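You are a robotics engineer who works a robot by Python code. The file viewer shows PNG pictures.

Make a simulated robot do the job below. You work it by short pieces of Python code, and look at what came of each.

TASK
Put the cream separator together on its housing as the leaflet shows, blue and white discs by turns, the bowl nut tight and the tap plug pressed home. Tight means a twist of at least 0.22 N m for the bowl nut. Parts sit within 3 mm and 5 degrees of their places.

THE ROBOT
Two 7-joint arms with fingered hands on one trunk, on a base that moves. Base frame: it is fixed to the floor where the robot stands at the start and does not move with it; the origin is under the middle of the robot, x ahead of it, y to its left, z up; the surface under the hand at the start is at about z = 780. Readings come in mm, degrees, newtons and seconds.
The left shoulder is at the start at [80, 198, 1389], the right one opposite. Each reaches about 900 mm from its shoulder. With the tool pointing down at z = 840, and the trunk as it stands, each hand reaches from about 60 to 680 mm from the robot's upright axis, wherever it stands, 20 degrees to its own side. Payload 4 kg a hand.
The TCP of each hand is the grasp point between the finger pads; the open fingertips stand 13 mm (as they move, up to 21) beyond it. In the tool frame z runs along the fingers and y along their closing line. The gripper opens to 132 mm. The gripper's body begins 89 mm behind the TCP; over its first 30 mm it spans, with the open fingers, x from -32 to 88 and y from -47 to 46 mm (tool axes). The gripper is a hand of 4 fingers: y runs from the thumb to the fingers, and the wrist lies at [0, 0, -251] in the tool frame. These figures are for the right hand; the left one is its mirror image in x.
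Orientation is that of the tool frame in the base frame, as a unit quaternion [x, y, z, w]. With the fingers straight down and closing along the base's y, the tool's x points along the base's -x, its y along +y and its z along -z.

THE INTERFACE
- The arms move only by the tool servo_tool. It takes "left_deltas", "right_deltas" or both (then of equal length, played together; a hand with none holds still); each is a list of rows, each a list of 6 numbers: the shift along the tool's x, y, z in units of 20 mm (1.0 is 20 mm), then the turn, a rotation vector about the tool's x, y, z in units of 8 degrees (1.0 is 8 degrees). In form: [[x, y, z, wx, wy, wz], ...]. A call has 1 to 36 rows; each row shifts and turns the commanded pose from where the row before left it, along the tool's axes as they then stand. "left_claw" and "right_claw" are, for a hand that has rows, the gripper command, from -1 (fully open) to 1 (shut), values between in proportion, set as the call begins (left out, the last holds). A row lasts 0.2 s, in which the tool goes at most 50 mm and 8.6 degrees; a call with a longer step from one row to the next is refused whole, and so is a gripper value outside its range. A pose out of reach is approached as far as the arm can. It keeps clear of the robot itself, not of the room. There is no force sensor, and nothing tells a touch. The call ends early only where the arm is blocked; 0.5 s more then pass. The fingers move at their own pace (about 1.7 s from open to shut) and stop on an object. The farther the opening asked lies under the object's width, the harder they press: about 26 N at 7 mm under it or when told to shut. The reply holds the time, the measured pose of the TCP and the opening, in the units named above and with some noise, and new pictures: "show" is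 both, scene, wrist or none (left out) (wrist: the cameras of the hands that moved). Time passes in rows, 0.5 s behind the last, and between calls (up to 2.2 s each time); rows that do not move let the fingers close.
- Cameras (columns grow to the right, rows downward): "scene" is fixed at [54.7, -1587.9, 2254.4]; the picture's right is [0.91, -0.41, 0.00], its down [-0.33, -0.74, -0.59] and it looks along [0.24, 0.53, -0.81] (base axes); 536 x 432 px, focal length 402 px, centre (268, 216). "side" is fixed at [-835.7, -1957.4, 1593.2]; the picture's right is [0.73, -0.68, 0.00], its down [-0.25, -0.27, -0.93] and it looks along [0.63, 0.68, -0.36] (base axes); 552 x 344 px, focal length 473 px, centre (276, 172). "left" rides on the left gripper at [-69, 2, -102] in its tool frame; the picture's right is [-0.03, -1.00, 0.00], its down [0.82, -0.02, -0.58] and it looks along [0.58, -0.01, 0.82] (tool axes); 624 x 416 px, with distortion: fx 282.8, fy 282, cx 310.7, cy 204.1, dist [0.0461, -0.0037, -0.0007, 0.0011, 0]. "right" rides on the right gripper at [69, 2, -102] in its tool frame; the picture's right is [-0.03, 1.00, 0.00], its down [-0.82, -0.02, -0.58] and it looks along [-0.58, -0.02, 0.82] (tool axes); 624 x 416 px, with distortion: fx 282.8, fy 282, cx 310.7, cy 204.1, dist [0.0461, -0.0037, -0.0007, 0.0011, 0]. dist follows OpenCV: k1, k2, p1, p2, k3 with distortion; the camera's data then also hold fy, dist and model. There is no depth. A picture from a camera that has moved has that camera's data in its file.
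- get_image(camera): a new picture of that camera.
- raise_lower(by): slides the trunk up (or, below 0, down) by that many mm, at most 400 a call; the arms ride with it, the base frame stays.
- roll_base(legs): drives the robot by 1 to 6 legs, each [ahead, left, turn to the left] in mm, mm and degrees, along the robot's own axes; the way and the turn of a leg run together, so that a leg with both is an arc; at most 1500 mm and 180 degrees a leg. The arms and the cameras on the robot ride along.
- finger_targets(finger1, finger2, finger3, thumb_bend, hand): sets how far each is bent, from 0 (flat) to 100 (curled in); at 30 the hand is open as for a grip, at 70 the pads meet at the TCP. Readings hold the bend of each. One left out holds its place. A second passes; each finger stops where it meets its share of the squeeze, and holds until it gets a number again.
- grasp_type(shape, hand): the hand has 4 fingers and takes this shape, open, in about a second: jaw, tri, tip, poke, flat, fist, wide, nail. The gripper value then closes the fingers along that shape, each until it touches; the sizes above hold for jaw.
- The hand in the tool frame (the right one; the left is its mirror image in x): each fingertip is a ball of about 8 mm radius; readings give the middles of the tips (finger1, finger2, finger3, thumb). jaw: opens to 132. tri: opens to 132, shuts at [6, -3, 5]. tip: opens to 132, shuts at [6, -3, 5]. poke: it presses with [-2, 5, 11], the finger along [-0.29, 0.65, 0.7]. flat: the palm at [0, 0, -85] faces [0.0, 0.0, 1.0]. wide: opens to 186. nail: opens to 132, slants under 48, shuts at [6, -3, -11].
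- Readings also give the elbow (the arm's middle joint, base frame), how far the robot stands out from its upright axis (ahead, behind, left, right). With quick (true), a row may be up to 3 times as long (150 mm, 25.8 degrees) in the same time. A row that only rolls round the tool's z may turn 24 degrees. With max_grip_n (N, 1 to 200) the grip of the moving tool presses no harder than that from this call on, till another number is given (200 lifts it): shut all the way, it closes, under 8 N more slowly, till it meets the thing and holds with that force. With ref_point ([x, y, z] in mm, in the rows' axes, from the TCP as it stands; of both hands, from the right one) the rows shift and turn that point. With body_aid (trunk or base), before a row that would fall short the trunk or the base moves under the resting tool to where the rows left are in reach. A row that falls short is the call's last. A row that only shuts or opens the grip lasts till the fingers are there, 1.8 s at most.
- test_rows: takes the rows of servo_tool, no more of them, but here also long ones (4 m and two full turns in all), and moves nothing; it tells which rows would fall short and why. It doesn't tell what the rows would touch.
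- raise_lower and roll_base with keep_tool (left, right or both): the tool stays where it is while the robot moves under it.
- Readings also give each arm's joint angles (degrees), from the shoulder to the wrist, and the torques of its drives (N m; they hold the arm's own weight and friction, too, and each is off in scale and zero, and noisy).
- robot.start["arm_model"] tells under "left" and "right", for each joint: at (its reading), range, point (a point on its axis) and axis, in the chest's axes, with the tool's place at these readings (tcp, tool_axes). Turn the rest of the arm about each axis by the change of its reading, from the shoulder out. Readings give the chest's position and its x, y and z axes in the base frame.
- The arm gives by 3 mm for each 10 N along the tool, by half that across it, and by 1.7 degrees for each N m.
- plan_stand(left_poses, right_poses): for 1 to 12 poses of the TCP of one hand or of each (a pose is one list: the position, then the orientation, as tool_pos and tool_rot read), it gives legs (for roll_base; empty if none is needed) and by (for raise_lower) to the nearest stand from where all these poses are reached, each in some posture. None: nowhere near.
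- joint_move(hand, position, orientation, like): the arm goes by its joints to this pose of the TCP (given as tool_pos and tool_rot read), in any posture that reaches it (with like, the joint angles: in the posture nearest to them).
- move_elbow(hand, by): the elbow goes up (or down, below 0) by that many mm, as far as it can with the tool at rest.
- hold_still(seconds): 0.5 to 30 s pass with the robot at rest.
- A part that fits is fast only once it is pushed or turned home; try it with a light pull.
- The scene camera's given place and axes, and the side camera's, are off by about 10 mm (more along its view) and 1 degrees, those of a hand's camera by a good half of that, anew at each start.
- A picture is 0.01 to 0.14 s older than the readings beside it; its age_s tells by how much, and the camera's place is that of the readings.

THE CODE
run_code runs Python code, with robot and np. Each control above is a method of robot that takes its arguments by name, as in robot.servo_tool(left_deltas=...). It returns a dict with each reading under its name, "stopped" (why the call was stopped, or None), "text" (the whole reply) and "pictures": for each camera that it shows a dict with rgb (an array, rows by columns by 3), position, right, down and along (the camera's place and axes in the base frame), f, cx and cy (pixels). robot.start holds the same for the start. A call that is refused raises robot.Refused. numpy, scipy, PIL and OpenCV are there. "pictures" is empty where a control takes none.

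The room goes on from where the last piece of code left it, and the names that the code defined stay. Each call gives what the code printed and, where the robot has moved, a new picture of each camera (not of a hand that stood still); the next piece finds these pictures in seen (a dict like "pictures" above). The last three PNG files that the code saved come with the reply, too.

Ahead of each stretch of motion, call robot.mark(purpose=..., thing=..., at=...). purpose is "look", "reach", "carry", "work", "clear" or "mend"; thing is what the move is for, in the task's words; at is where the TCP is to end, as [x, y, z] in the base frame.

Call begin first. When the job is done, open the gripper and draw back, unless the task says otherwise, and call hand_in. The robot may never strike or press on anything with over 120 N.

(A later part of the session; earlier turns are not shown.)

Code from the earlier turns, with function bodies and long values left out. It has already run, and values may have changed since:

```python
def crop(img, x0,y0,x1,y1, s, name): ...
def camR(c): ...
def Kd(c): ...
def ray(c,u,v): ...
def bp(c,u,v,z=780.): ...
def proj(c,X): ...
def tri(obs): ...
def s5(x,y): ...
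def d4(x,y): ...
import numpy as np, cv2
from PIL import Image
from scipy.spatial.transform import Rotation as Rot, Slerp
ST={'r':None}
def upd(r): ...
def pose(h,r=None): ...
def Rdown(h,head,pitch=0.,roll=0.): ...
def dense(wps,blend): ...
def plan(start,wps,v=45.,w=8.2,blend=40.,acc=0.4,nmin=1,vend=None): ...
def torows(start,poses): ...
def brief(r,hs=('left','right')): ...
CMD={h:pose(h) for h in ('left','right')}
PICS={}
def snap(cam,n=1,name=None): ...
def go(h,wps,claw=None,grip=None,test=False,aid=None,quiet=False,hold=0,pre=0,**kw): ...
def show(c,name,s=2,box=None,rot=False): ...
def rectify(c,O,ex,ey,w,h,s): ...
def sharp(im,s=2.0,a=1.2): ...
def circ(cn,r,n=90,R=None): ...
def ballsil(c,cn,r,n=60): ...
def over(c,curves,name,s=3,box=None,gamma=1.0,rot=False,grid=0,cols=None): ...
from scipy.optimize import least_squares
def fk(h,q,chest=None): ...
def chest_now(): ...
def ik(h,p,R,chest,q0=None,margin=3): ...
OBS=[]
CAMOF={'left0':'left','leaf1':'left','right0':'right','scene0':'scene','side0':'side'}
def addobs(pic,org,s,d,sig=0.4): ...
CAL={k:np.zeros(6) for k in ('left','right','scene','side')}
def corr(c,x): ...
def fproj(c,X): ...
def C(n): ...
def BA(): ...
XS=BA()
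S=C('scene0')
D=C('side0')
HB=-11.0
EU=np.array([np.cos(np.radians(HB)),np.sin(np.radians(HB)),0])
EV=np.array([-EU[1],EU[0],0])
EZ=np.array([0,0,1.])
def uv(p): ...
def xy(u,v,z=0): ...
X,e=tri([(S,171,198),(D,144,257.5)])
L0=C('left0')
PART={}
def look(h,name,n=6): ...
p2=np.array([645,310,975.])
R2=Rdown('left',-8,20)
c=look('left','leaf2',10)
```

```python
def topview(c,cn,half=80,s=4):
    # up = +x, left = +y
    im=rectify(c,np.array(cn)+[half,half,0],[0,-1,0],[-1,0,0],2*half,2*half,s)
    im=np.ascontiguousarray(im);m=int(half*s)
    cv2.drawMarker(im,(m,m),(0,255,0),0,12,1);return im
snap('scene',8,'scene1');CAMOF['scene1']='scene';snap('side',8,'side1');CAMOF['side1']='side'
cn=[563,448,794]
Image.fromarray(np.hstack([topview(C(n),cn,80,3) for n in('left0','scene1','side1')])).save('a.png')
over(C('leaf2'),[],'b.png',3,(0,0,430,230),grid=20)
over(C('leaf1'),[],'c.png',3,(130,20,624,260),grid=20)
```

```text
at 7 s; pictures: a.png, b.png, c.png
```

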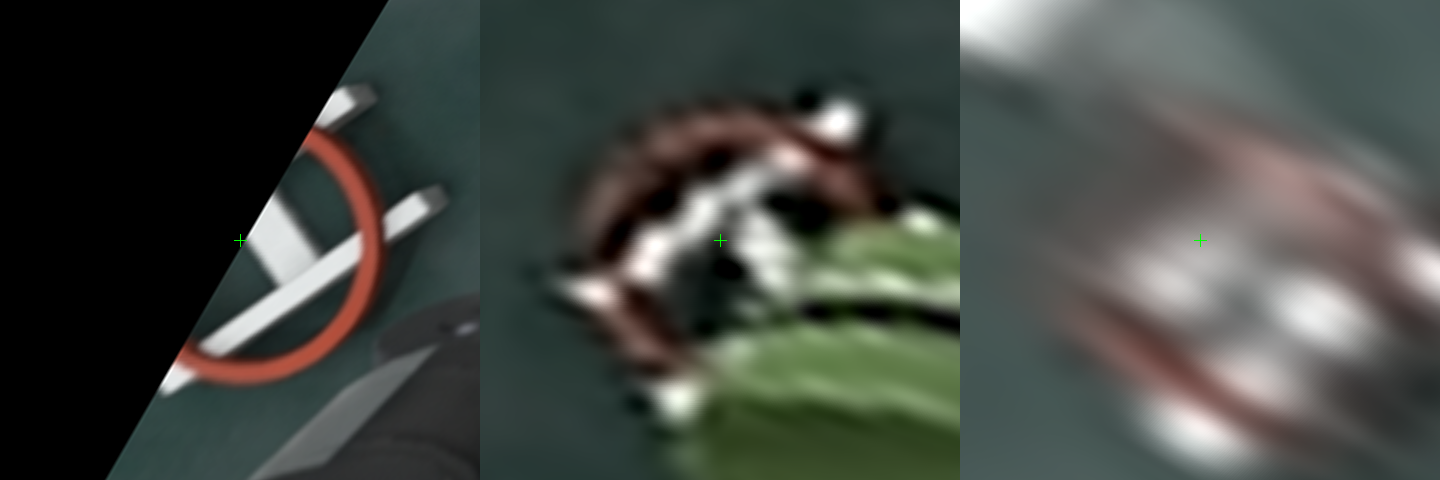

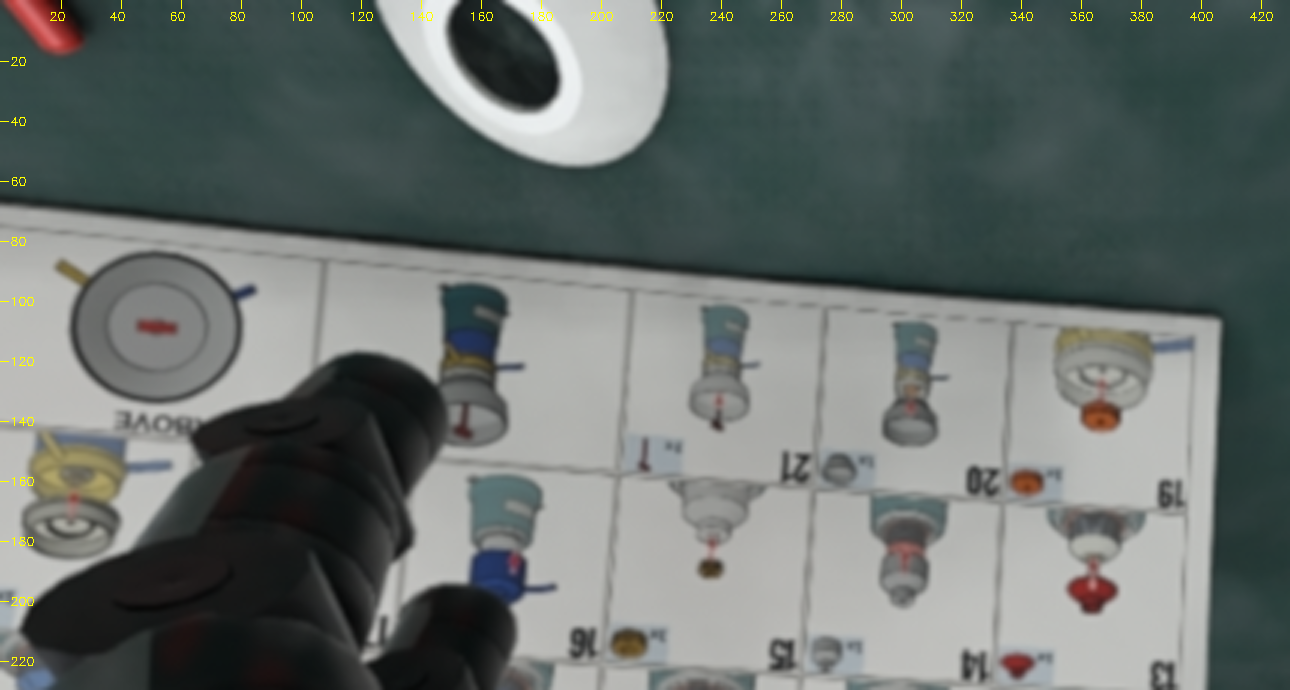

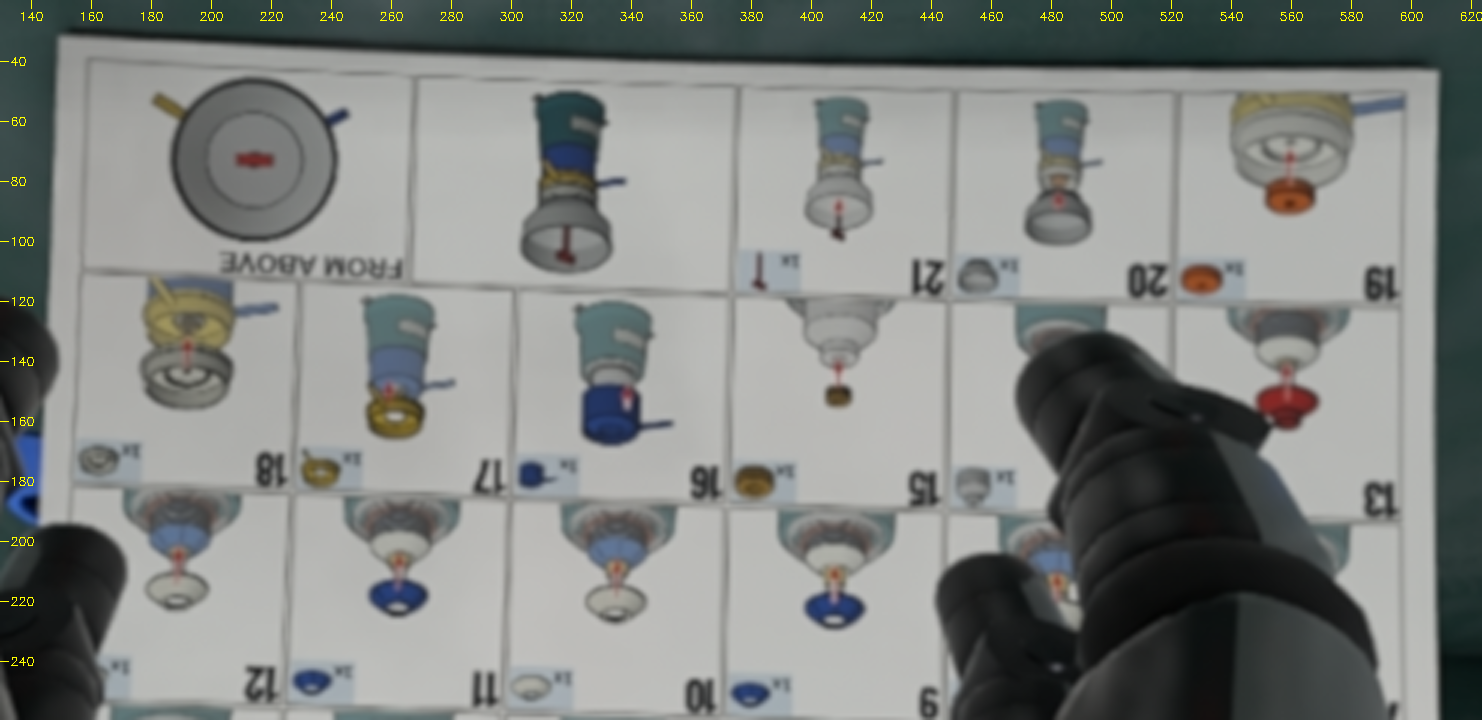

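```python
addobs('leaf2',(0,0),3,{'leafT':(157.5,327.5),'leafBL':(1222,318),'nut15':(711,568.5),'icon15':(629,643.5),'icon19':(1027,482.5),'icon20':(839,468),'whitemid':(503.5,52)})
addobs('leaf1',(130,20),3,{'nut15':(838.5,396),'icon15':(754.5,481),'icon19':(1201.5,279),'icon20':(978,275)})
OBS[:]=[o for o in OBS if not(o[0]=='leaf1' and o[1] in('leafT','leafBL'))]
addobs('leaf1',(130,20),3,{'leafT':(254.5,160),'leafBL':(1440,71)})
XS=BA()
def claw(g): return float(np.clip(1-g/66.,-1,1))
Rr=Rdown('left',-55)
go('left',[([563,448,868.],Rr)],claw=claw(112))
print(ST['r']['left_fingertips'])
c=look('left','ring1')
over(c,[circ([563,448,794],47)],'a.png',2,grid=20)
```

```text
leaf1 rms 0.33 [('P4Ln', [-0.5, 1.2])]
leaf2 rms 0.13 []
left0 rms 0.37 []
right0 rms 0.28 [('P4Rn', [-0.3, 1.0])]
scene0 rms 0.35 [('leafT', [-0.0, -1.7])]
side0 rms 0.24 []
left [1.26, 3.44, 0.1, -0.31, 0.13, -0.72] +- [0.81, 1.95, 1.74, 0.17, 0.13, 0.12]
right [-0.14, 3.93, -0.8, 0.1, -0.15, -0.07] +- [1.88, 1.86, 2.57, 0.12, 0.15, 0.16]
scene [2.27, 1.02, 13.04, 0.05, -0.17, -0.23] +- [7.05, 6.93, 11.21, 0.21, 0.21, 0.27]
side [-0.25, -0.63, -4.33, -0.1, 0.19, 0.55] +- [6.93, 7.53, 10.95, 0.18, 0.17, 0.33]
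[ 390.1 -140.   793.9  -10.7   77.1  190.6   52.4  159.8]
rows 9 err [-0.4  2.8  0.4] [ 0.  -0.   0.1]
t 10.0 stopped None base [2.7, 0.6, 0.0]
 left pos [562.6 450.8 868.4] z-axis [0.0, 0.0, -1.0] gap 111.9 bend [36.0, 36.0, 37.0, 37.0] J [27.7, 37.3, 2.1, 52.1, 143.6, 111.6, -29.0]
   tq [-0.49, 16.35, 10.78, 6.78, 0.23, 0.17, 0.05]
[[-18.3, 63.1, 5.4], [17.3, 64.2, 5.8], [18.3, -63.1, 5.5], [-18.3, -62.7, 6.4]]
at 10 s; pictures: scene, left, side, a.png
```

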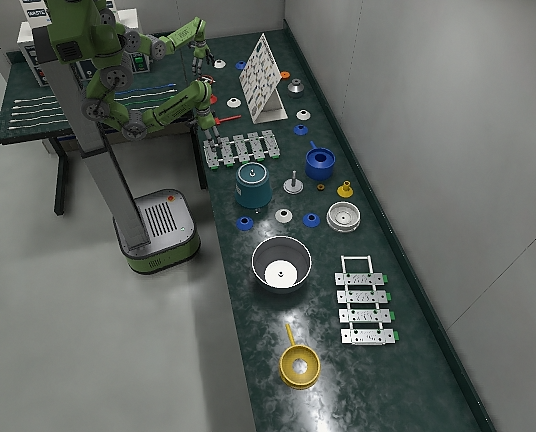

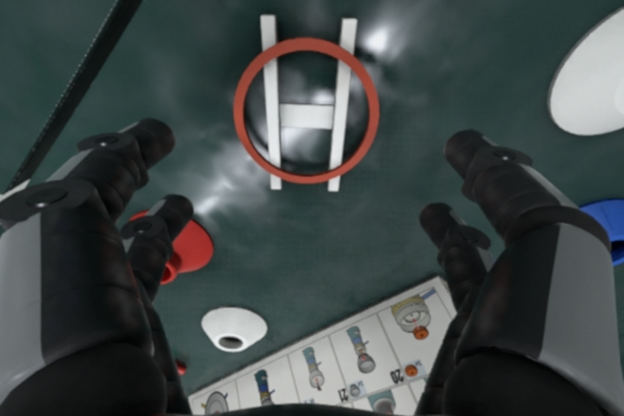

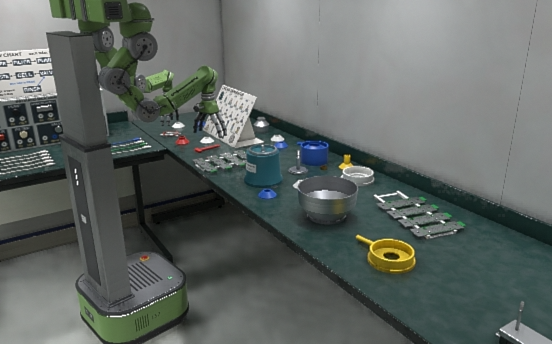

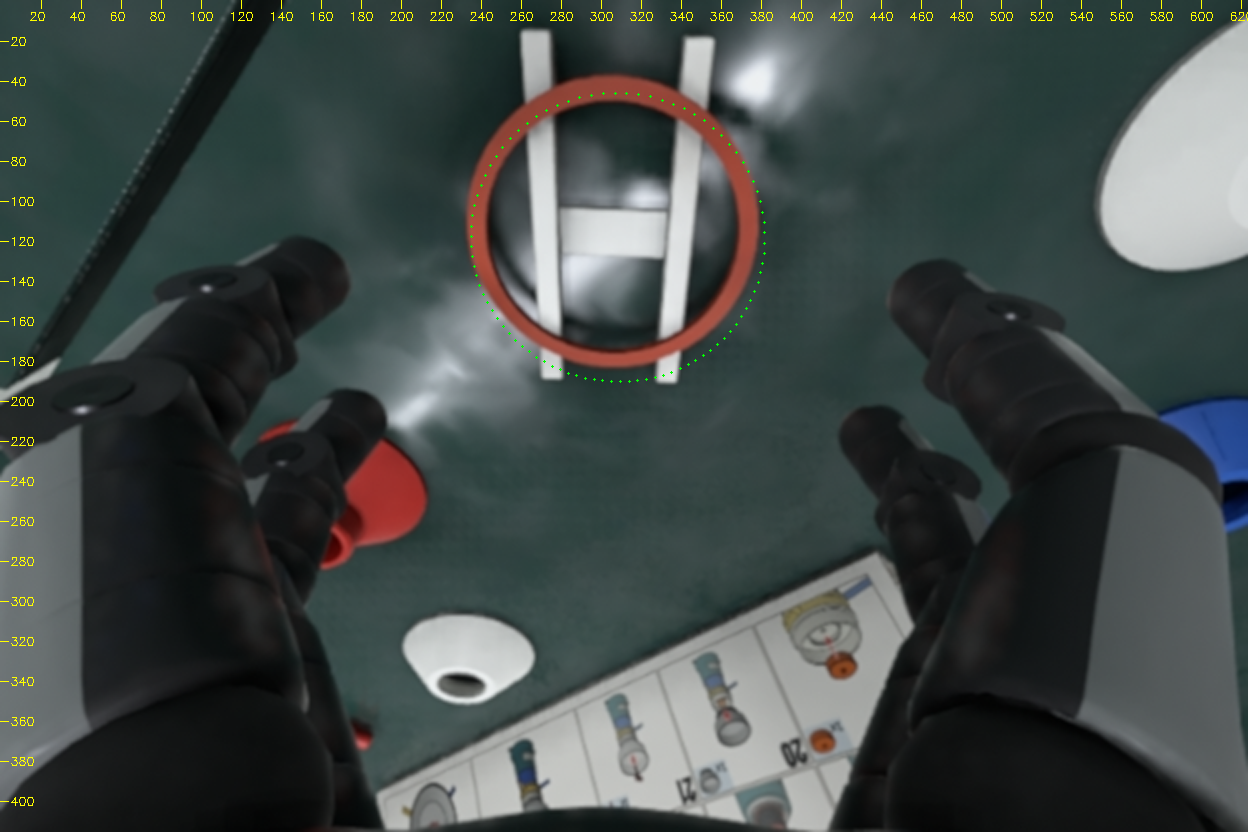

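```python
from scipy.ndimage import map_coordinates, gaussian_filter1d
def chan(c,kind):
    im=np.asarray(c['rgb'],float);r,g,b=im[...,0],im[...,1],im[...,2]
    return {'red':r-g,'blue':b-(r+g)/2,'lum':im.mean(2),'yel':(r+g)/2-b,'r':r,'b':b,'teal':(g+b)/2-r,'or':r-b}[kind]
def edgepts(c,cn,r,kind,sign,rng=5,n=72,arc=None,minG=4,R=None):
    """edge near the circle; sign +1: channel is higher inside; 0: either. arc: (a0,a1) degrees from the direction toward the camera"""
    I=chan(c,kind);cn=np.array(cn,float)
    d=c['position']-cn
    if R is not None: d=R.inv().apply(d)
    a0=np.arctan2(d[1],d[0])
    arcs=[(0,360*(1-1/n))] if arc is None else (arc if hasattr(arc[0],'__len__') else [arc])
    t=a0+np.radians(np.concatenate([np.linspace(a,b,max(3,int(abs(b-a)/360*n))) for a,b in arcs]))
    def P_(t,rr):
        X=np.stack([rr*np.cos(t),rr*np.sin(t),0*t],1)
        if R is not None: X=R.apply(X)
        return fproj(c,cn+X)
    p=P_(t,r);tg=P_(t+1e-3,r)-p;tg/=np.linalg.norm(tg,axis=1)[:,None]
    nr=np.stack([tg[:,1],-tg[:,0]],1);nr*=np.sign((nr*(P_(t,r+.5)-p)).sum(1))[:,None]
    ss=np.arange(-rng-1,rng+1.01,.25);out=[]
    for pi,ni,ti in zip(p,nr,tg):
        q=pi+ss[:,None]*ni
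        if q[:,0].min()<1 or q[:,1].min()<1 or q[:,0].max()>I.shape[1]-2 or q[:,1].max()>I.shape[0]-2: continue
        v=np.mean([map_coordinates(I,[(q+k*ti)[:,1],(q+k*ti)[:,0]],order=1) for k in(-1,0,1)],0)
        g=-gaussian_filter1d(v,2.5,order=1,mode='nearest')*4
        g=g*sign if sign else np.abs(g)
        j=np.argmax(g[4:-4])+4
        if g[j]<minG or g[j]<g[j-1] or g[j]<g[j+1]: continue
        dj=0.5*(g[j-1]-g[j+1])/(g[j-1]-2*g[j]+g[j+1]-1e-9)
        out.append(pi+(ss[j]+dj*.25)*ni)
    return np.array(out).reshape(-1,2)
def rays(c,pts):
    K,d=Kd(c);p=cv2.undistortPoints(np.array(pts,float).reshape(-1,1,2),K,d)[:,0]
    return np.c_[p,np.ones(len(p))]@camR(c)
def cres(c,pts,cn,r,R=None):
    """pixel distance of points from the projected circle"""
    if len(pts)==0: return np.zeros(0)
    rr=rays(c,pts);o=c['position']-np.array(cn,float)
    if R is not None: rr=R.inv().apply(rr);o=R.inv().apply(o)
    X=o+rr*(-o[2]/rr[:,2])[:,None];t=np.arctan2(X[:,1],X[:,0])
    def P_(t):
        Y=np.stack([r*np.cos(t),r*np.sin(t),0*t],1)
        if R is not None: Y=R.apply(Y)
        return fproj(c,np.array(cn)+Y)
    p=P_(t);tg=P_(t+1e-3)-p;tg/=np.linalg.norm(tg,axis=1)[:,None]
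    e=np.array(pts)-p;return e[:,0]*tg[:,1]-e[:,1]*tg[:,0]
def fitm(model,x0,sig=None,rngs=(8,4,2.5),name=None,s=4,gamma=1.0,quiet=False):
    """model(x) -> list of (cam,centre,radius,kind,sign,arc[,R])"""
    x=np.array(x0,float);x0=x.copy();sig=np.array(sig if sig is not None else [1e3]*len(x),float)
    for rg in rngs:
        E=[edgepts(m[0],m[1],m[2],m[3],m[4],rg,arc=m[5],R=m[6] if len(m)>6 else None) for m in model(x)]
        def f(x): return np.concatenate([cres(m[0],e,m[1],m[2],m[6] if len(m)>6 else None) for m,e in zip(model(x),E)]+[0.5*(x-x0)/sig])
        so=least_squares(f,x,loss='cauchy',f_scale=max(0.4,rg/6));x=so.x
    M=model(x)
    if not quiet: print('fit',np.round(x,2).tolist(),'n',[len(e) for e in E],'med',[round(float(np.median(np.abs(cres(m[0],e,m[1],m[2],m[6] if len(m)>6 else None)))),2) if len(e) else None for m,e in zip(M,E)])
    if name:
        cams=[];[cams.append(m[0]) for m in M if not any(m[0] is k for k in cams)];ims=[]
        for c in cams:
            cv_=[circ(m[1],m[2],60,m[6] if len(m)>6 else None) for m in M if m[0] is c]
            pp=fproj(c,np.vstack(cv_));box=(pp[:,0].min()-25,pp[:,1].min()-25,pp[:,0].max()+25,pp[:,1].max()+25)
            ims.append(over(c,cv_,None,s,box,gamma,grid=20))
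        H=max(i.shape[0] for i in ims)
        Image.fromarray(np.hstack([np.pad(i,((0,H-i.shape[0]),(0,4),(0,0))) for i in ims])).save(name)
    fitm.E=E
    return x
cs=[robot.get_image(camera='left')['pictures']['left'] for i in range(12)]
print(np.array([c['position'] for c in cs]).std(0).round(2).tolist(),np.array([c['position'] for c in cs]).mean(0),pose('left')[1].inv().apply(np.array([c['position'] for c in cs]).mean(0)-pose('left')[0]))
print((np.array([c['along'] for c in cs]).std(0)*57.3).round(3).tolist())
c1=C('ring1');c0=C('left0')
x=fitm(lambda x:[(c1,x[:3],x[3],'red',1,None),(c1,x[:3],x[4],'red',-1,None),(c0,x[:3],x[3],'red',1,None),(c0,x[:3],x[4],'red',-1,None)],[561,453,794,46,40],name='a.png')
over(c1,[],'b.png',4,(180,260,470,416),grid=10)
over(c1,[],'c.png',5,(225,0,390,200),grid=10)
```

```text
[0.0, 0.0, 0.0] [521.5 505.  970.4] [ -68.     2.5 -102. ]
[0.0, 0.0, 0.0]
fit [558.89, 450.46, 791.1, 46.58, 40.22] n [71, 71, 34, 34] med [0.31, 0.28, 0.33, 0.46]
at 10 s; pictures: a.png, b.png, c.png
```

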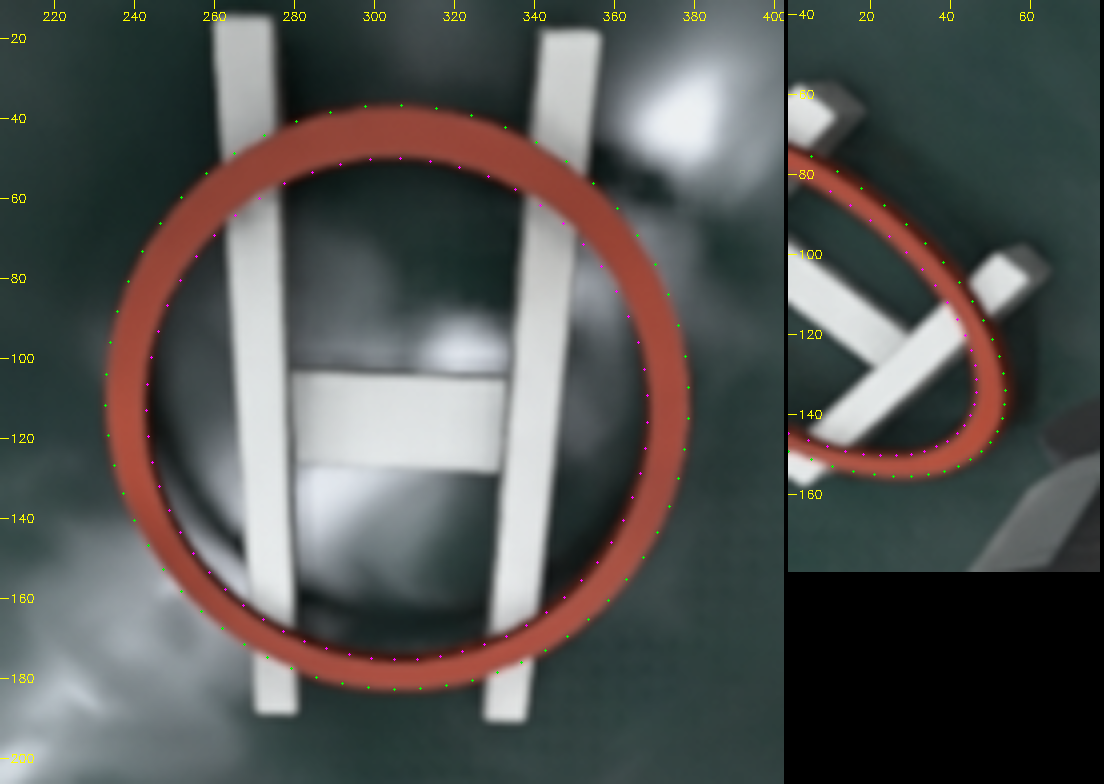

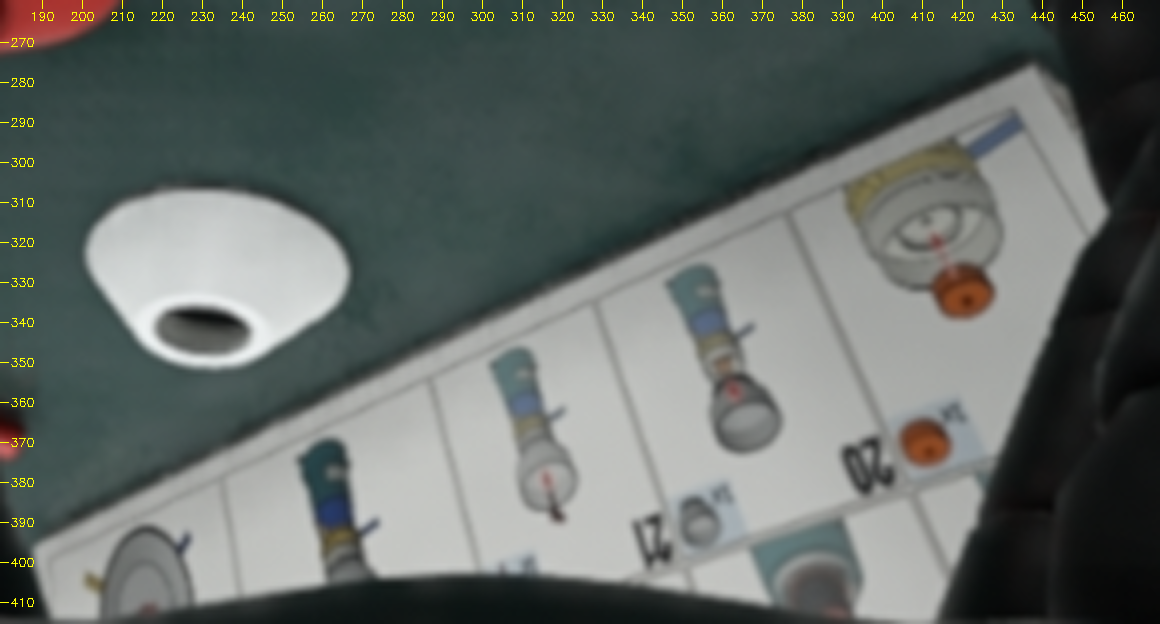

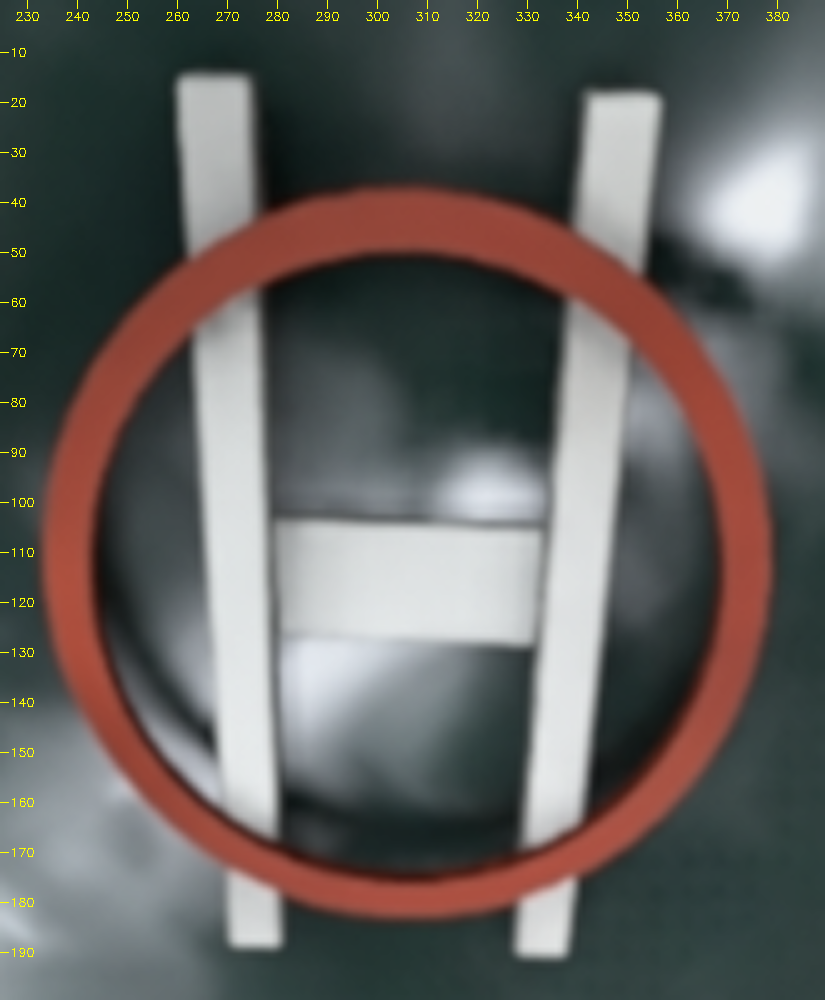

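```python
np.set_printoptions(precision=2)
print(snap('right')['position'],PICS['right0']['position'],robot.start['pictures']['right']['position'],pose('right')[0],robot.start['right_tool_pos'])
print(snap('right')['along']*100,PICS['right0']['along']*100)
addobs('ring1',(180,260),4,{'leafBL':(1034,63),'icon19':(925,441),'icon20':(698,522),'whitemid':(202,331),'f19':(966,300)})
addobs('leaf1',(130,20),3,{'f19':(1290,203)});addobs('leaf2',(0,0),3,{'f19':(1101,422)})
XS=BA()
cs=[C('left0'),C('leaf2'),C('ring1')]
def discm(cs,kind='lum'):
    def m(x):
        o=[]
        for c in cs:
            el=np.degrees(np.arctan2(c['position'][2]-x[2],np.hypot(*(c['position'][:2]-x[:2]))))
            o+=[(c,x[:3],x[3],kind,1,None if el>55 else (-100,100)),(c,[x[0],x[1],x[2]+x[4]],x[5],kind,-1,None if el>55 else (-80,80))]
        return o
    return m
x=fitm(discm(cs),[643,195,780,35,20,12],name='a.png',s=4)
c1=C('ring1');c0=C('left0')
x=fitm(lambda x:[(c1,x[:3],x[3],'red',1,None),(c1,x[:3],x[4],'red',-1,None),(c0,x[:3],x[3],'red',1,None),(c0,x[:3],x[4],'red',-1,None)],[561,453,794,46,40])
```

```text
[ 293.1 -254.9 1087.2] [ 294.6 -254.  1086.6] [ 294.6 -254.  1086.6] [ 360.5 -238.5  987.4] [361.3, -239.5, 986.5]
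[ 56.24  12.3  -81.76] [ 56.35  12.52 -81.66]
leaf1 rms 0.32 [('P4Ln', [-0.5, 1.1])]
leaf2 rms 0.2 []
left0 rms 0.39 []
right0 rms 0.28 [('P4Rn', [-0.3, 1.0])]
ring1 rms 0.19 []
scene0 rms 0.35 [('leafT', [-0.0, -1.7]), ('P0Rn', [0.9, -0.4])]
side0 rms 0.24 []
left [0.66, 2.78, 0.73, -0.3, 0.25, -0.78] +- [0.68, 1.67, 1.49, 0.13, 0.11, 0.08]
right [-0.91, 4.17, -0.07, 0.11, -0.09, -0.15] +- [1.71, 1.68, 2.41, 0.12, 0.14, 0.13]
scene [2.82, 0.99, 12.9, 0.05, -0.17, -0.28] +- [7.09, 6.91, 11.2, 0.21, 0.21, 0.26]
side [0.51, -0.09, -4.29, -0.09, 0.18, 0.53] +- [6.89, 7.52, 10.88, 0.18, 0.17, 0.32]
[ 390.67 -140.39  793.21  -10.59   77.07  190.73   52.4   159.96]
fit [642.12, 195.19, 779.84, 38.54, 19.29, 13.51] n [50, 71, 38, 55, 40, 32] med [0.12, 0.39, 0.08, 0.17, 0.18, 0.14]
fit [558.61, 450.4, 789.96, 46.63, 40.27] n [71, 71, 34, 34] med [0.31, 0.25, 0.36, 0.44]
at 10 s; pictures: a.png
```

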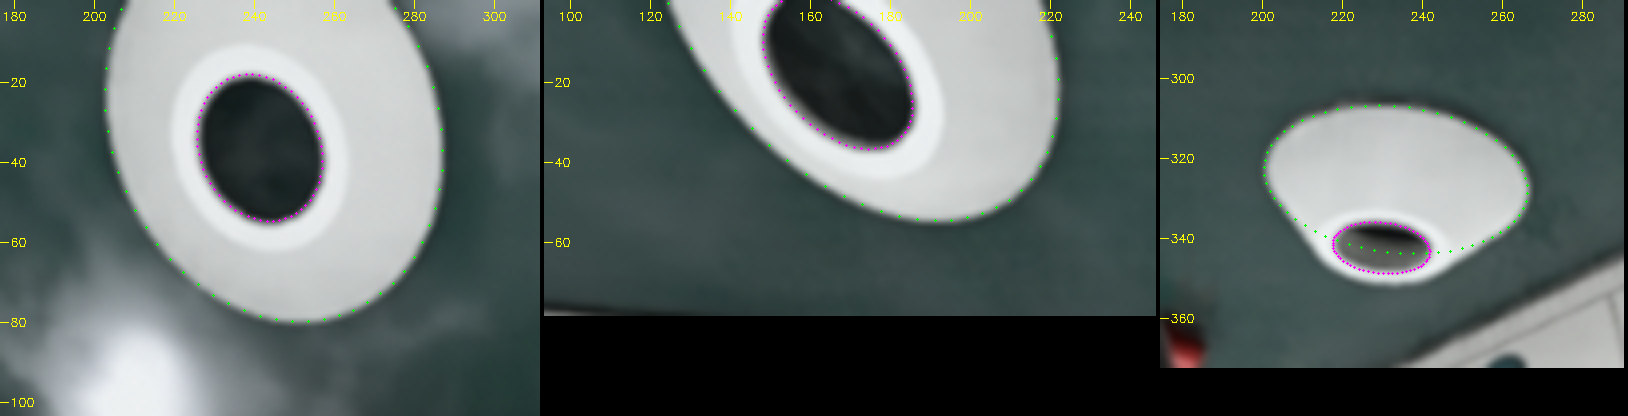

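```python
MOUNT={'left':(np.array([-68.7,2.1,-102.]),np.array([[-.0251,-.9997,0.],[.8154,-.0205,-.5785],[.5783,-.0145,.8157]])),
       'right':(np.array([68.7,2.1,-102.]),np.array([[-.0251,.9997,0.],[-.8154,-.0205,-.5785],[-.5783,-.0145,.8157]]))}
MOUNT={h:(m[0],Rot.from_matrix(m[1].T)) for h,m in MOUNT.items()}
def toolof(c,h):
    R=Rot.from_matrix(camR(c).T)*MOUNT[h][1].inv();return np.array(c['position'])-R.apply(MOUNT[h][0]),R
def mix(a,b,t): return a[0]*(1-t)+b[0]*t, a[1]*Rot.from_rotvec((a[1].inv()*b[1]).as_rotvec()*t)
def meas(h): return mix(pose(h),toolof(snap(h),h),.5)
def sync(h,t=0.75):
    m=meas(h);e=(m[0]-CMD[h][0],np.degrees((m[1]*CMD[h][1].inv()).as_rotvec()))
    CMD[h]=mix(CMD[h],m,t);return e
def camat(c,h,T):
    """the picture's camera, put at the tool pose T"""
    d=dict(c);d['position']=T[0]+T[1].apply(MOUNT[h][0]);d['right'],d['down'],d['along']=(T[1]*MOUNT[h][1]).as_matrix().T;return d
def grip(h,g,n=None,rows=1):
    a={h+'_deltas':[[0.]*6]*rows,h+'_claw':claw(g)}
    if n: a['max_grip_n']=n
    r=upd(robot.servo_tool(**a));brief(r,(h,));print('   tips',r[h+'_fingertips']);return r
print(sync('left',1.0))
go('left',[([558.6,450.4,797.5],Rr)],v=30)
print(meas('left')[0])
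c=look('left','ring2')
x=fitm(lambda x:[(c1,x[:3],x[3],'red',1,None),(c1,x[:3],x[4],'red',-1,None),(c,x[:3],x[3],'red',1,[(-40,40),(150,210)]),(c,x[:3],x[4],'red',-1,None)],[558.6,450.4,790,46.6,40.2],name='a.png',s=3)
```

```text
(array([-0.47,  2.47,  0.31]), array([0.04, 0.08, 0.1 ]))
rows 5 err [-0.8 -1.3 -1.2] [-0.15  0.21  0.08]
t 11.4 stopped None base [2.7, 0.6, 0.0]
 left pos [557.8 449.1 796.3] z-axis [-0.004, -0.003, -1.0] gap 112.0 bend [36.0, 36.0, 36.0, 37.0] J [27.8, 46.0, -7.5, 36.3, 153.8, 89.2, -19.0]
   tq [-0.2, 17.2, 10.38, 6.17, 0.15, 0.18, -0.03]
[557.92 449.77 795.91]
fit [558.67, 450.56, 789.56, 46.81, 40.63] n [71, 71, 28, 71] med [0.42, 0.31, 0.43, 0.5]
at 11 s; pictures: scene, left, side, a.png
```

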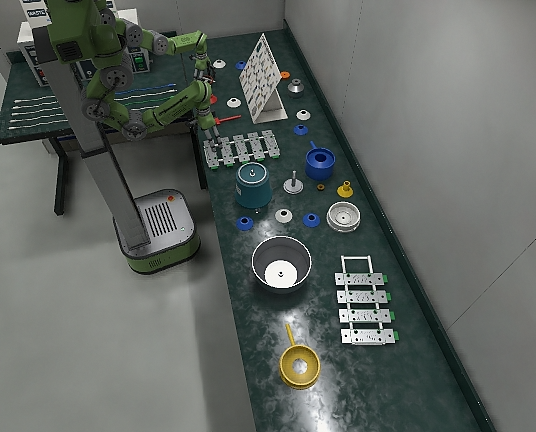

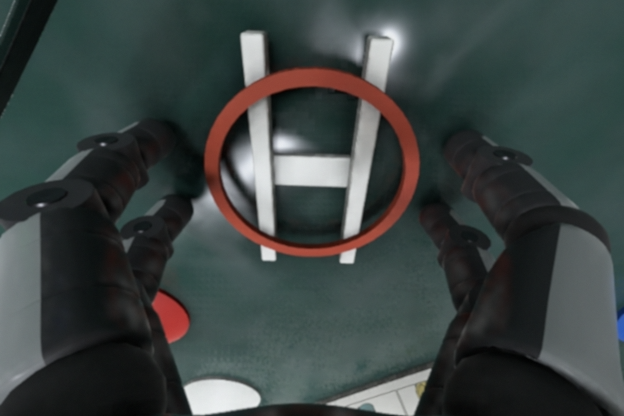

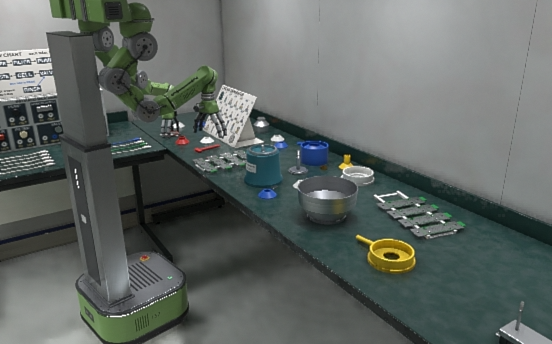

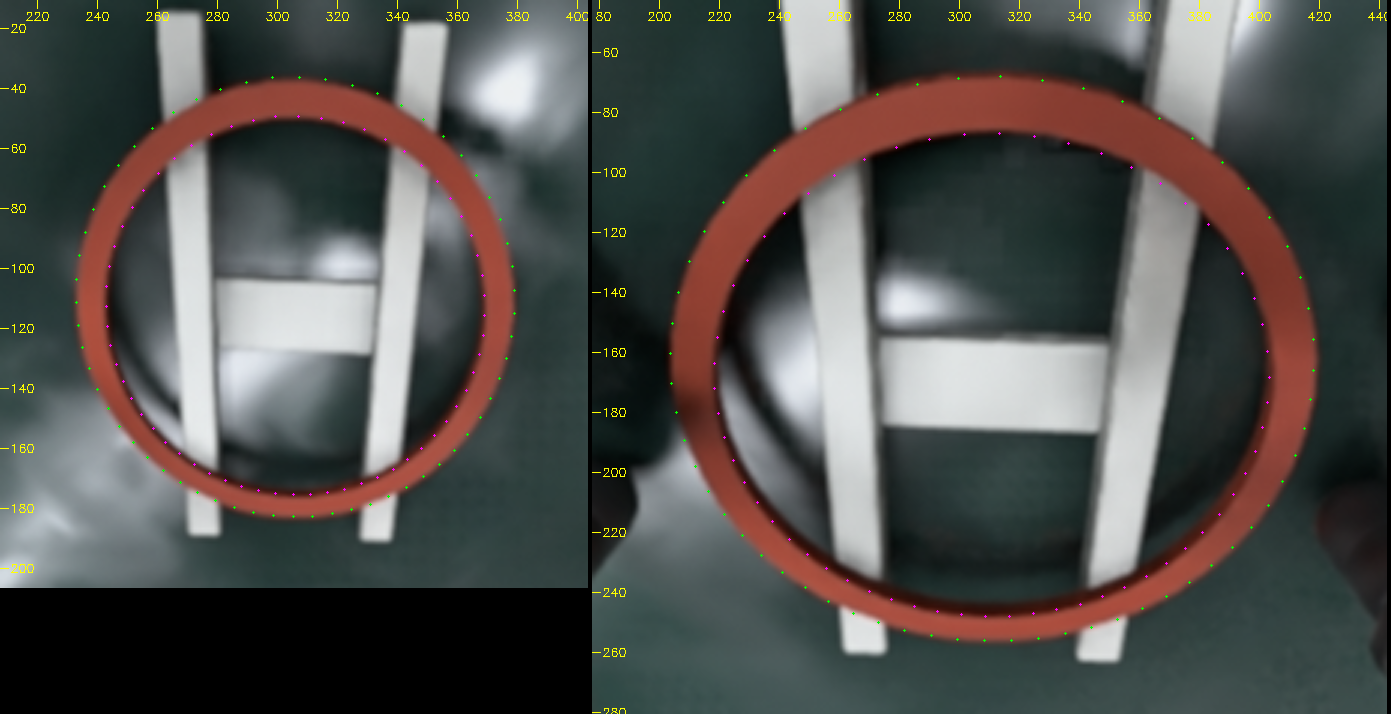

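```python
grip('left',0,10)
c=look('left','ring3')
show(c,'a.png',2)
```

```text
t 13.6 stopped None base [2.7, 0.6, 0.0]
 left pos [558.6 450.3 796.9] z-axis [0.0, 0.0, -1.0] gap 80.2 bend [46.0, 47.0, 46.0, 46.0] J [27.8, 45.8, -7.4, 36.6, 153.7, 89.3, -19.0]
   tq [-0.56, 17.01, 10.24, 6.25, 0.2, 0.14, 0.03]
   tips [[-18.0, 47.6, 4.4], [18.1, 46.4, 5.5], [17.8, -46.9, 4.9], [-18.8, -48.7, 5.8]]
at 14 s; pictures: scene, left, side, a.png
```

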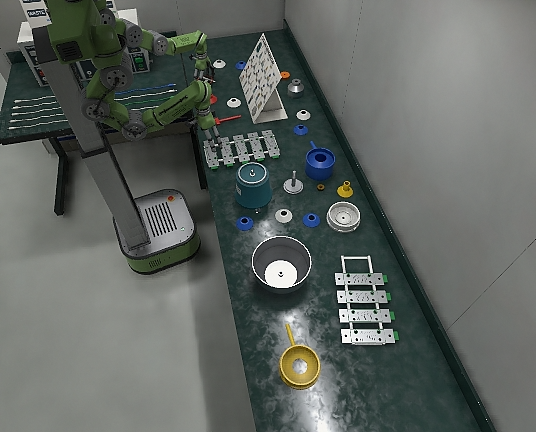

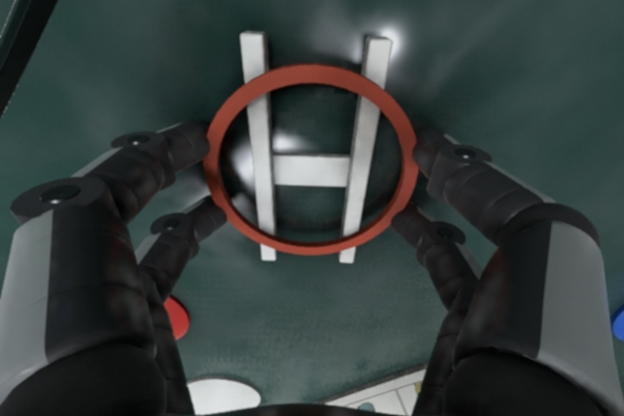

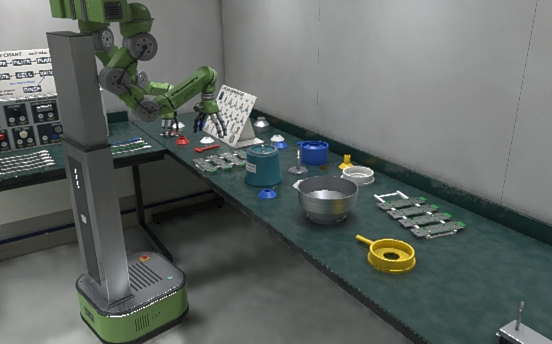

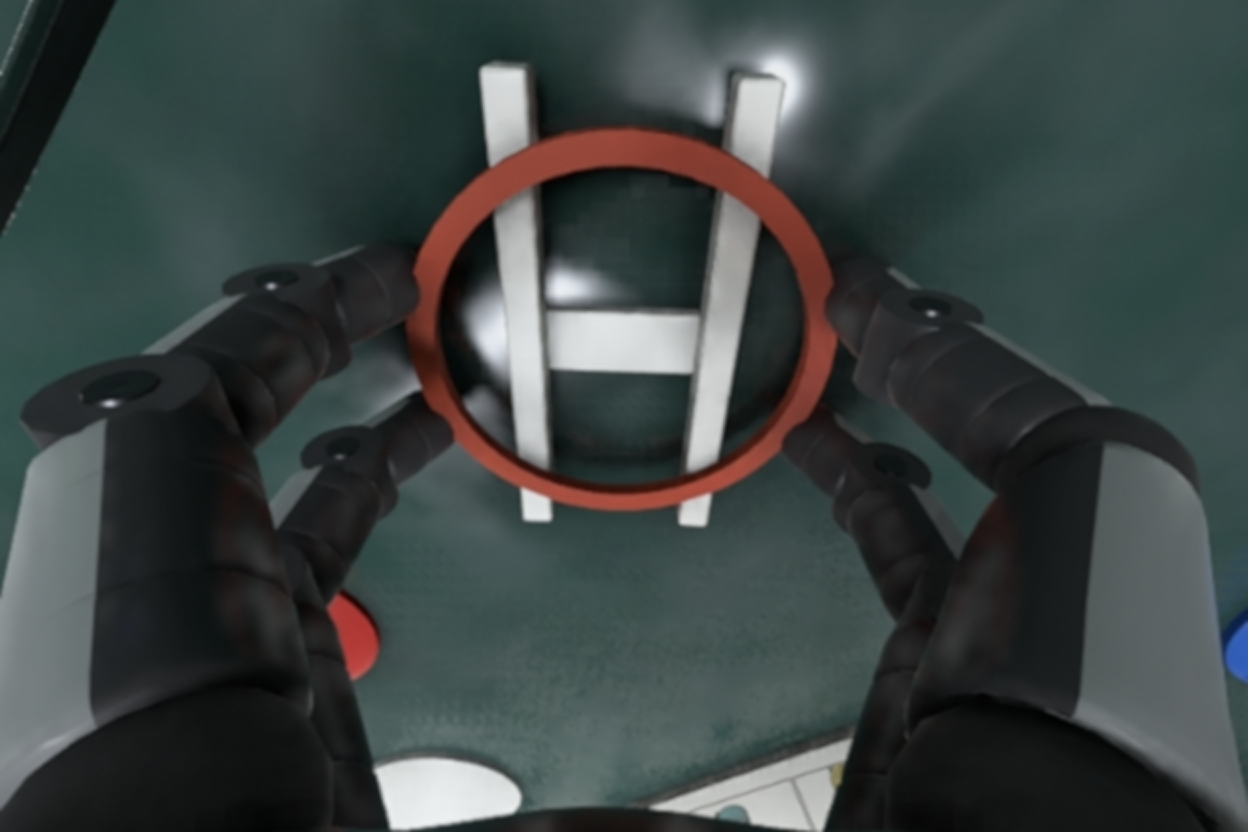

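```python
def intool(name,h):
    """the picture's camera in the tool frame, flipped so that z is up (x, -y, -z)"""
    c=corr(camat(PICS[name],h,(np.zeros(3),Rot.from_quat([1,0,0,0]))),CAL[h]);return c
ct=intool('ring3','left')
def ringm(ct): return lambda x:[(ct,[x[0],x[1],x[2]],x[3],'red',1,[(150,210)]),(ct,[x[0],x[1],x[2]-x[5]],x[3],'red',1,[(-30,30)]),(ct,x[:3],x[4],'red',-1,(-50,50))]
x=fitm(lambda x:[(ct,x[:3],46.7,'red',1,[(-50,50),(140,220)]),(ct,x[:3],40.5,'red',-1,None)],[0,0,-7])
robot.mark(purpose='carry',thing='rubber ring',at=[521,-203,1030])
r=upd(robot.raise_lower(by=40));brief(r)
c=look('left','ring4');ct=intool('ring4','left')
x=fitm(lambda x:[(ct,x[:3],46.7,'red',1,[(-50,50),(140,220)]),(ct,x[:3],40.5,'red',-1,None)],[0,0,-7],name='a.png')
print(r['chest position'],r['trunk travel left (down, up)'])
```

```text
fit [-1.38, 0.46, -5.26] n [36, 68] med [0.37, 0.17]
t 14.7 stopped None base [2.7, 0.6, 0.0]
 left pos [558.  449.4 835.5] z-axis [0.0, 0.0, -1.0] gap 79.5 bend [46.0, 47.0, 46.0, 46.0] J [27.8, 45.7, -7.2, 36.5, 153.7, 89.2, -19.0]
   tq [-0.87, 17.17, 10.0, 6.09, 0.28, 0.04, 0.05]
 right pos [ 359.6 -238.7 1025.4] z-axis [-0.006, 0.003, -1.0] gap 131.9 bend [30.0, 30.0, 30.0, 30.0] J [8.6, -43.4, 70.3, 89.5, 110.4, 159.0, -2.0]
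   tq [13.3, 11.1, 10.16, 6.98, 0.05, -0.24, -0.06]
fit [-1.14, 0.31, -8.76] n [20, 71] med [0.16, 0.37]
[4.1, 0.4, 1429.4] [-839.0, 1.0]
at 15 s; pictures: scene, right, left, side, a.png
```

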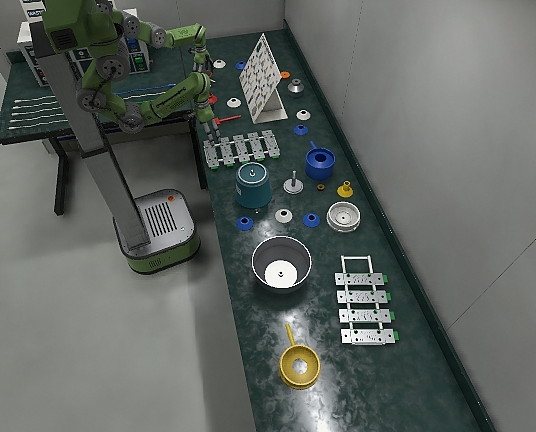

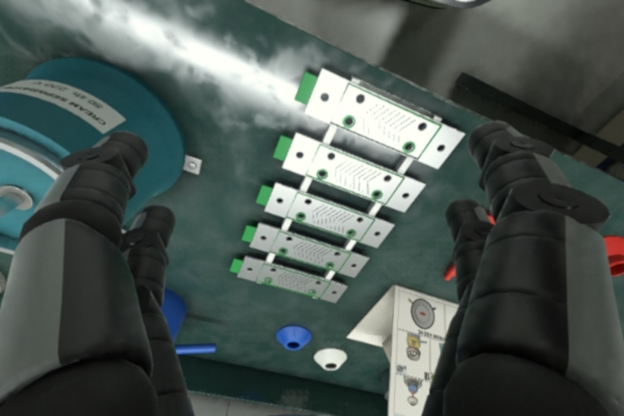

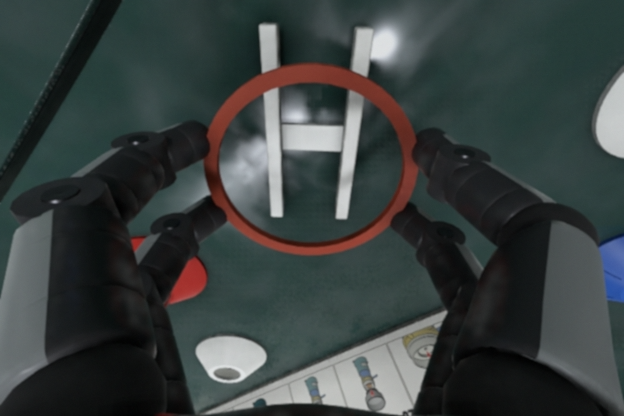

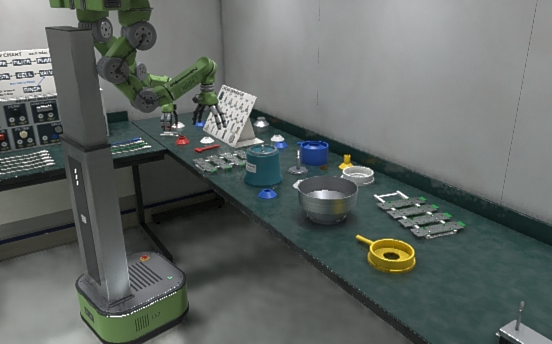

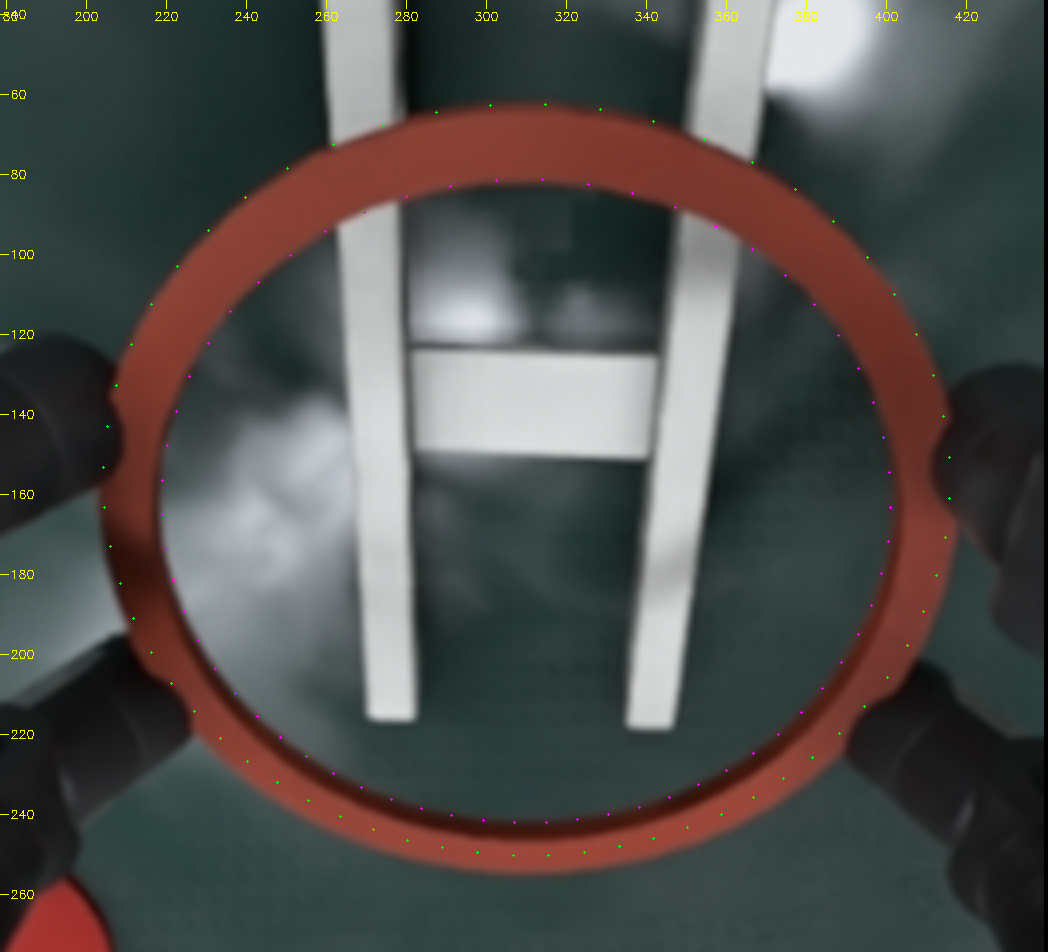

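```python
snap('right',6,'right1');CAMOF['right1']='right'
def chestat(u,v,hd,z=1429): return (xy(u,v,z),hd+HB)
def tryposes(ch,items):
    for nm,h,p,R,q0 in items:
        q,ep,er=ik(h,np.array(p,float),R,ch,q0)
        pts,_=fk(h,q,ch)
        print('%-12s %s e %.0f %.1f'%(nm,h[0],ep,er),np.round(q).astype(int).tolist(),'elbow',np.round(uv(pts[3])).astype(int).tolist())
qR=[0,0,40,70,130,130,0];qL=[0,0,40,70,130,130,0]
H=PART['spindle'][:2]
def it(k,z): return list(PART[k][:2])+[z]
for st in [(305,-500,30),(320,-540,30)]:
  print(st)
  tryposes(chestat(*st),[('base','right',it('base',850),Rdown('right',20),qR),('baseplace','right',[*H,1040],Rdown('right',40),qR),
  ('dist','right',it('yellowcone',828),Rdown('right',0),qR),('dist15','right',it('yellowcone',828),Rdown('right',0,15),qR),('distplace','right',[*H,1100],Rdown('right',50,15),qR),('distplace0','right',[*H,1100],Rdown('right',50,0),qR),
  ('blue1','right',it('blue1',793),Rdown('right',20),qR),('white1','right',it('white1',793),Rdown('right',20),qR),('blue2','right',it('blue2',793),Rdown('right',20),qR),
  ('discplace','right',[*H,1055],Rdown('right',40),qR),('discplace','right',[*H,955],Rdown('right',40),qR),('ringplace','left',[*H,1055],Rdown('left',-30),qL),('ringplace','left',[*H,950],Rdown('left',-30),qL)])
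```

```text
(305, -500, 30)
base         r e 0 0.0 [-13, -3, 22, 76, 141, 116, 63] elbow [528, -579, 1114]
baseplace    r e 0 0.0 [-41, -45, 75, 87, 109, 161, 39] elbow [470, -635, 1183]
dist         r e 1 0.3 [10, 57, -12, 19, 159, 75, 78] elbow [739, -536, 1245]
dist15       r e 0 0.0 [9, 22, 12, 47, 155, 78, 78] elbow [645, -566, 1154]
distplace    r e 0 0.0 [-44, -47, 67, 112, 107, 159, 32] elbow [462, -663, 1169]
distplace0   r e 7 3.1 [-41, -56, 92, 84, 109, 161, 29] elbow [467, -642, 1221]
blue1        r e 0 0.0 [-51, -47, 19, 105, 153, 92, 113] elbow [444, -799, 1149]
white1       r e 0 0.0 [0, -31, 24, 91, 149, 101, 58] elbow [409, -668, 1114]
blue2        r e 0 0.0 [19, -17, 27, 75, 148, 102, 39] elbow [486, -629, 1109]
discplace    r e 0 0.0 [-41, -49, 82, 84, 109, 161, 39] elbow [470, -635, 1198]
discplace    r e 0 0.0 [-41, -27, 38, 102, 120, 148, 50] elbow [468, -642, 1121]
ringplace    l e 0 0.0 [-44, -45, 82, 80, 109, 161, 14] elbow [283, -292, 1198]
ringplace    l e 0 0.0 [-44, -27, 41, 97, 123, 144, 28] elbow [273, -290, 1126]
(320, -540, 30)
base         r e 0 0.0 [-18, 0, 22, 71, 142, 114, 70] elbow [550, -600, 1119]
baseplace    r e 0 0.0 [-46, -36, 74, 80, 109, 161, 44] elbow [493, -641, 1183]
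dist         r e 1 0.4 [6, 57, -12, 19, 159, 75, 82] elbow [746, -555, 1245]
dist15       r e 0 0.0 [4, 22, 12, 46, 154, 78, 84] elbow [656, -589, 1157]
distplace    r e 0 0.0 [-50, -39, 67, 104, 103, 161, 34] elbow [487, -667, 1167]
distplace0   r e 7 2.8 [-46, -46, 92, 74, 109, 161, 34] elbow [492, -647, 1222]
blue1        r e 0 0.0 [-59, -41, 20, 101, 151, 96, 119] elbow [483, -808, 1132]
white1       r e 0 0.0 [-10, -29, 23, 90, 149, 101, 68] elbow [439, -711, 1111]
blue2        r e 0 0.0 [11, -16, 24, 77, 148, 103, 46] elbow [496, -668, 1107]
discplace    r e 0 0.0 [-46, -40, 81, 76, 109, 161, 44] elbow [493, -641, 1198]
discplace    r e 0 0.0 [-46, -21, 37, 96, 120, 148, 55] elbow [492, -649, 1121]
ringplace    l e 0 0.0 [-37, -51, 82, 86, 109, 161, 7] elbow [276, -328, 1199]
ringplace    l e 0 0.0 [-37, -31, 41, 101, 123, 144, 20] elbow [267, -327, 1125]
at 15 s; pictures: none, as the robot has not moved
```

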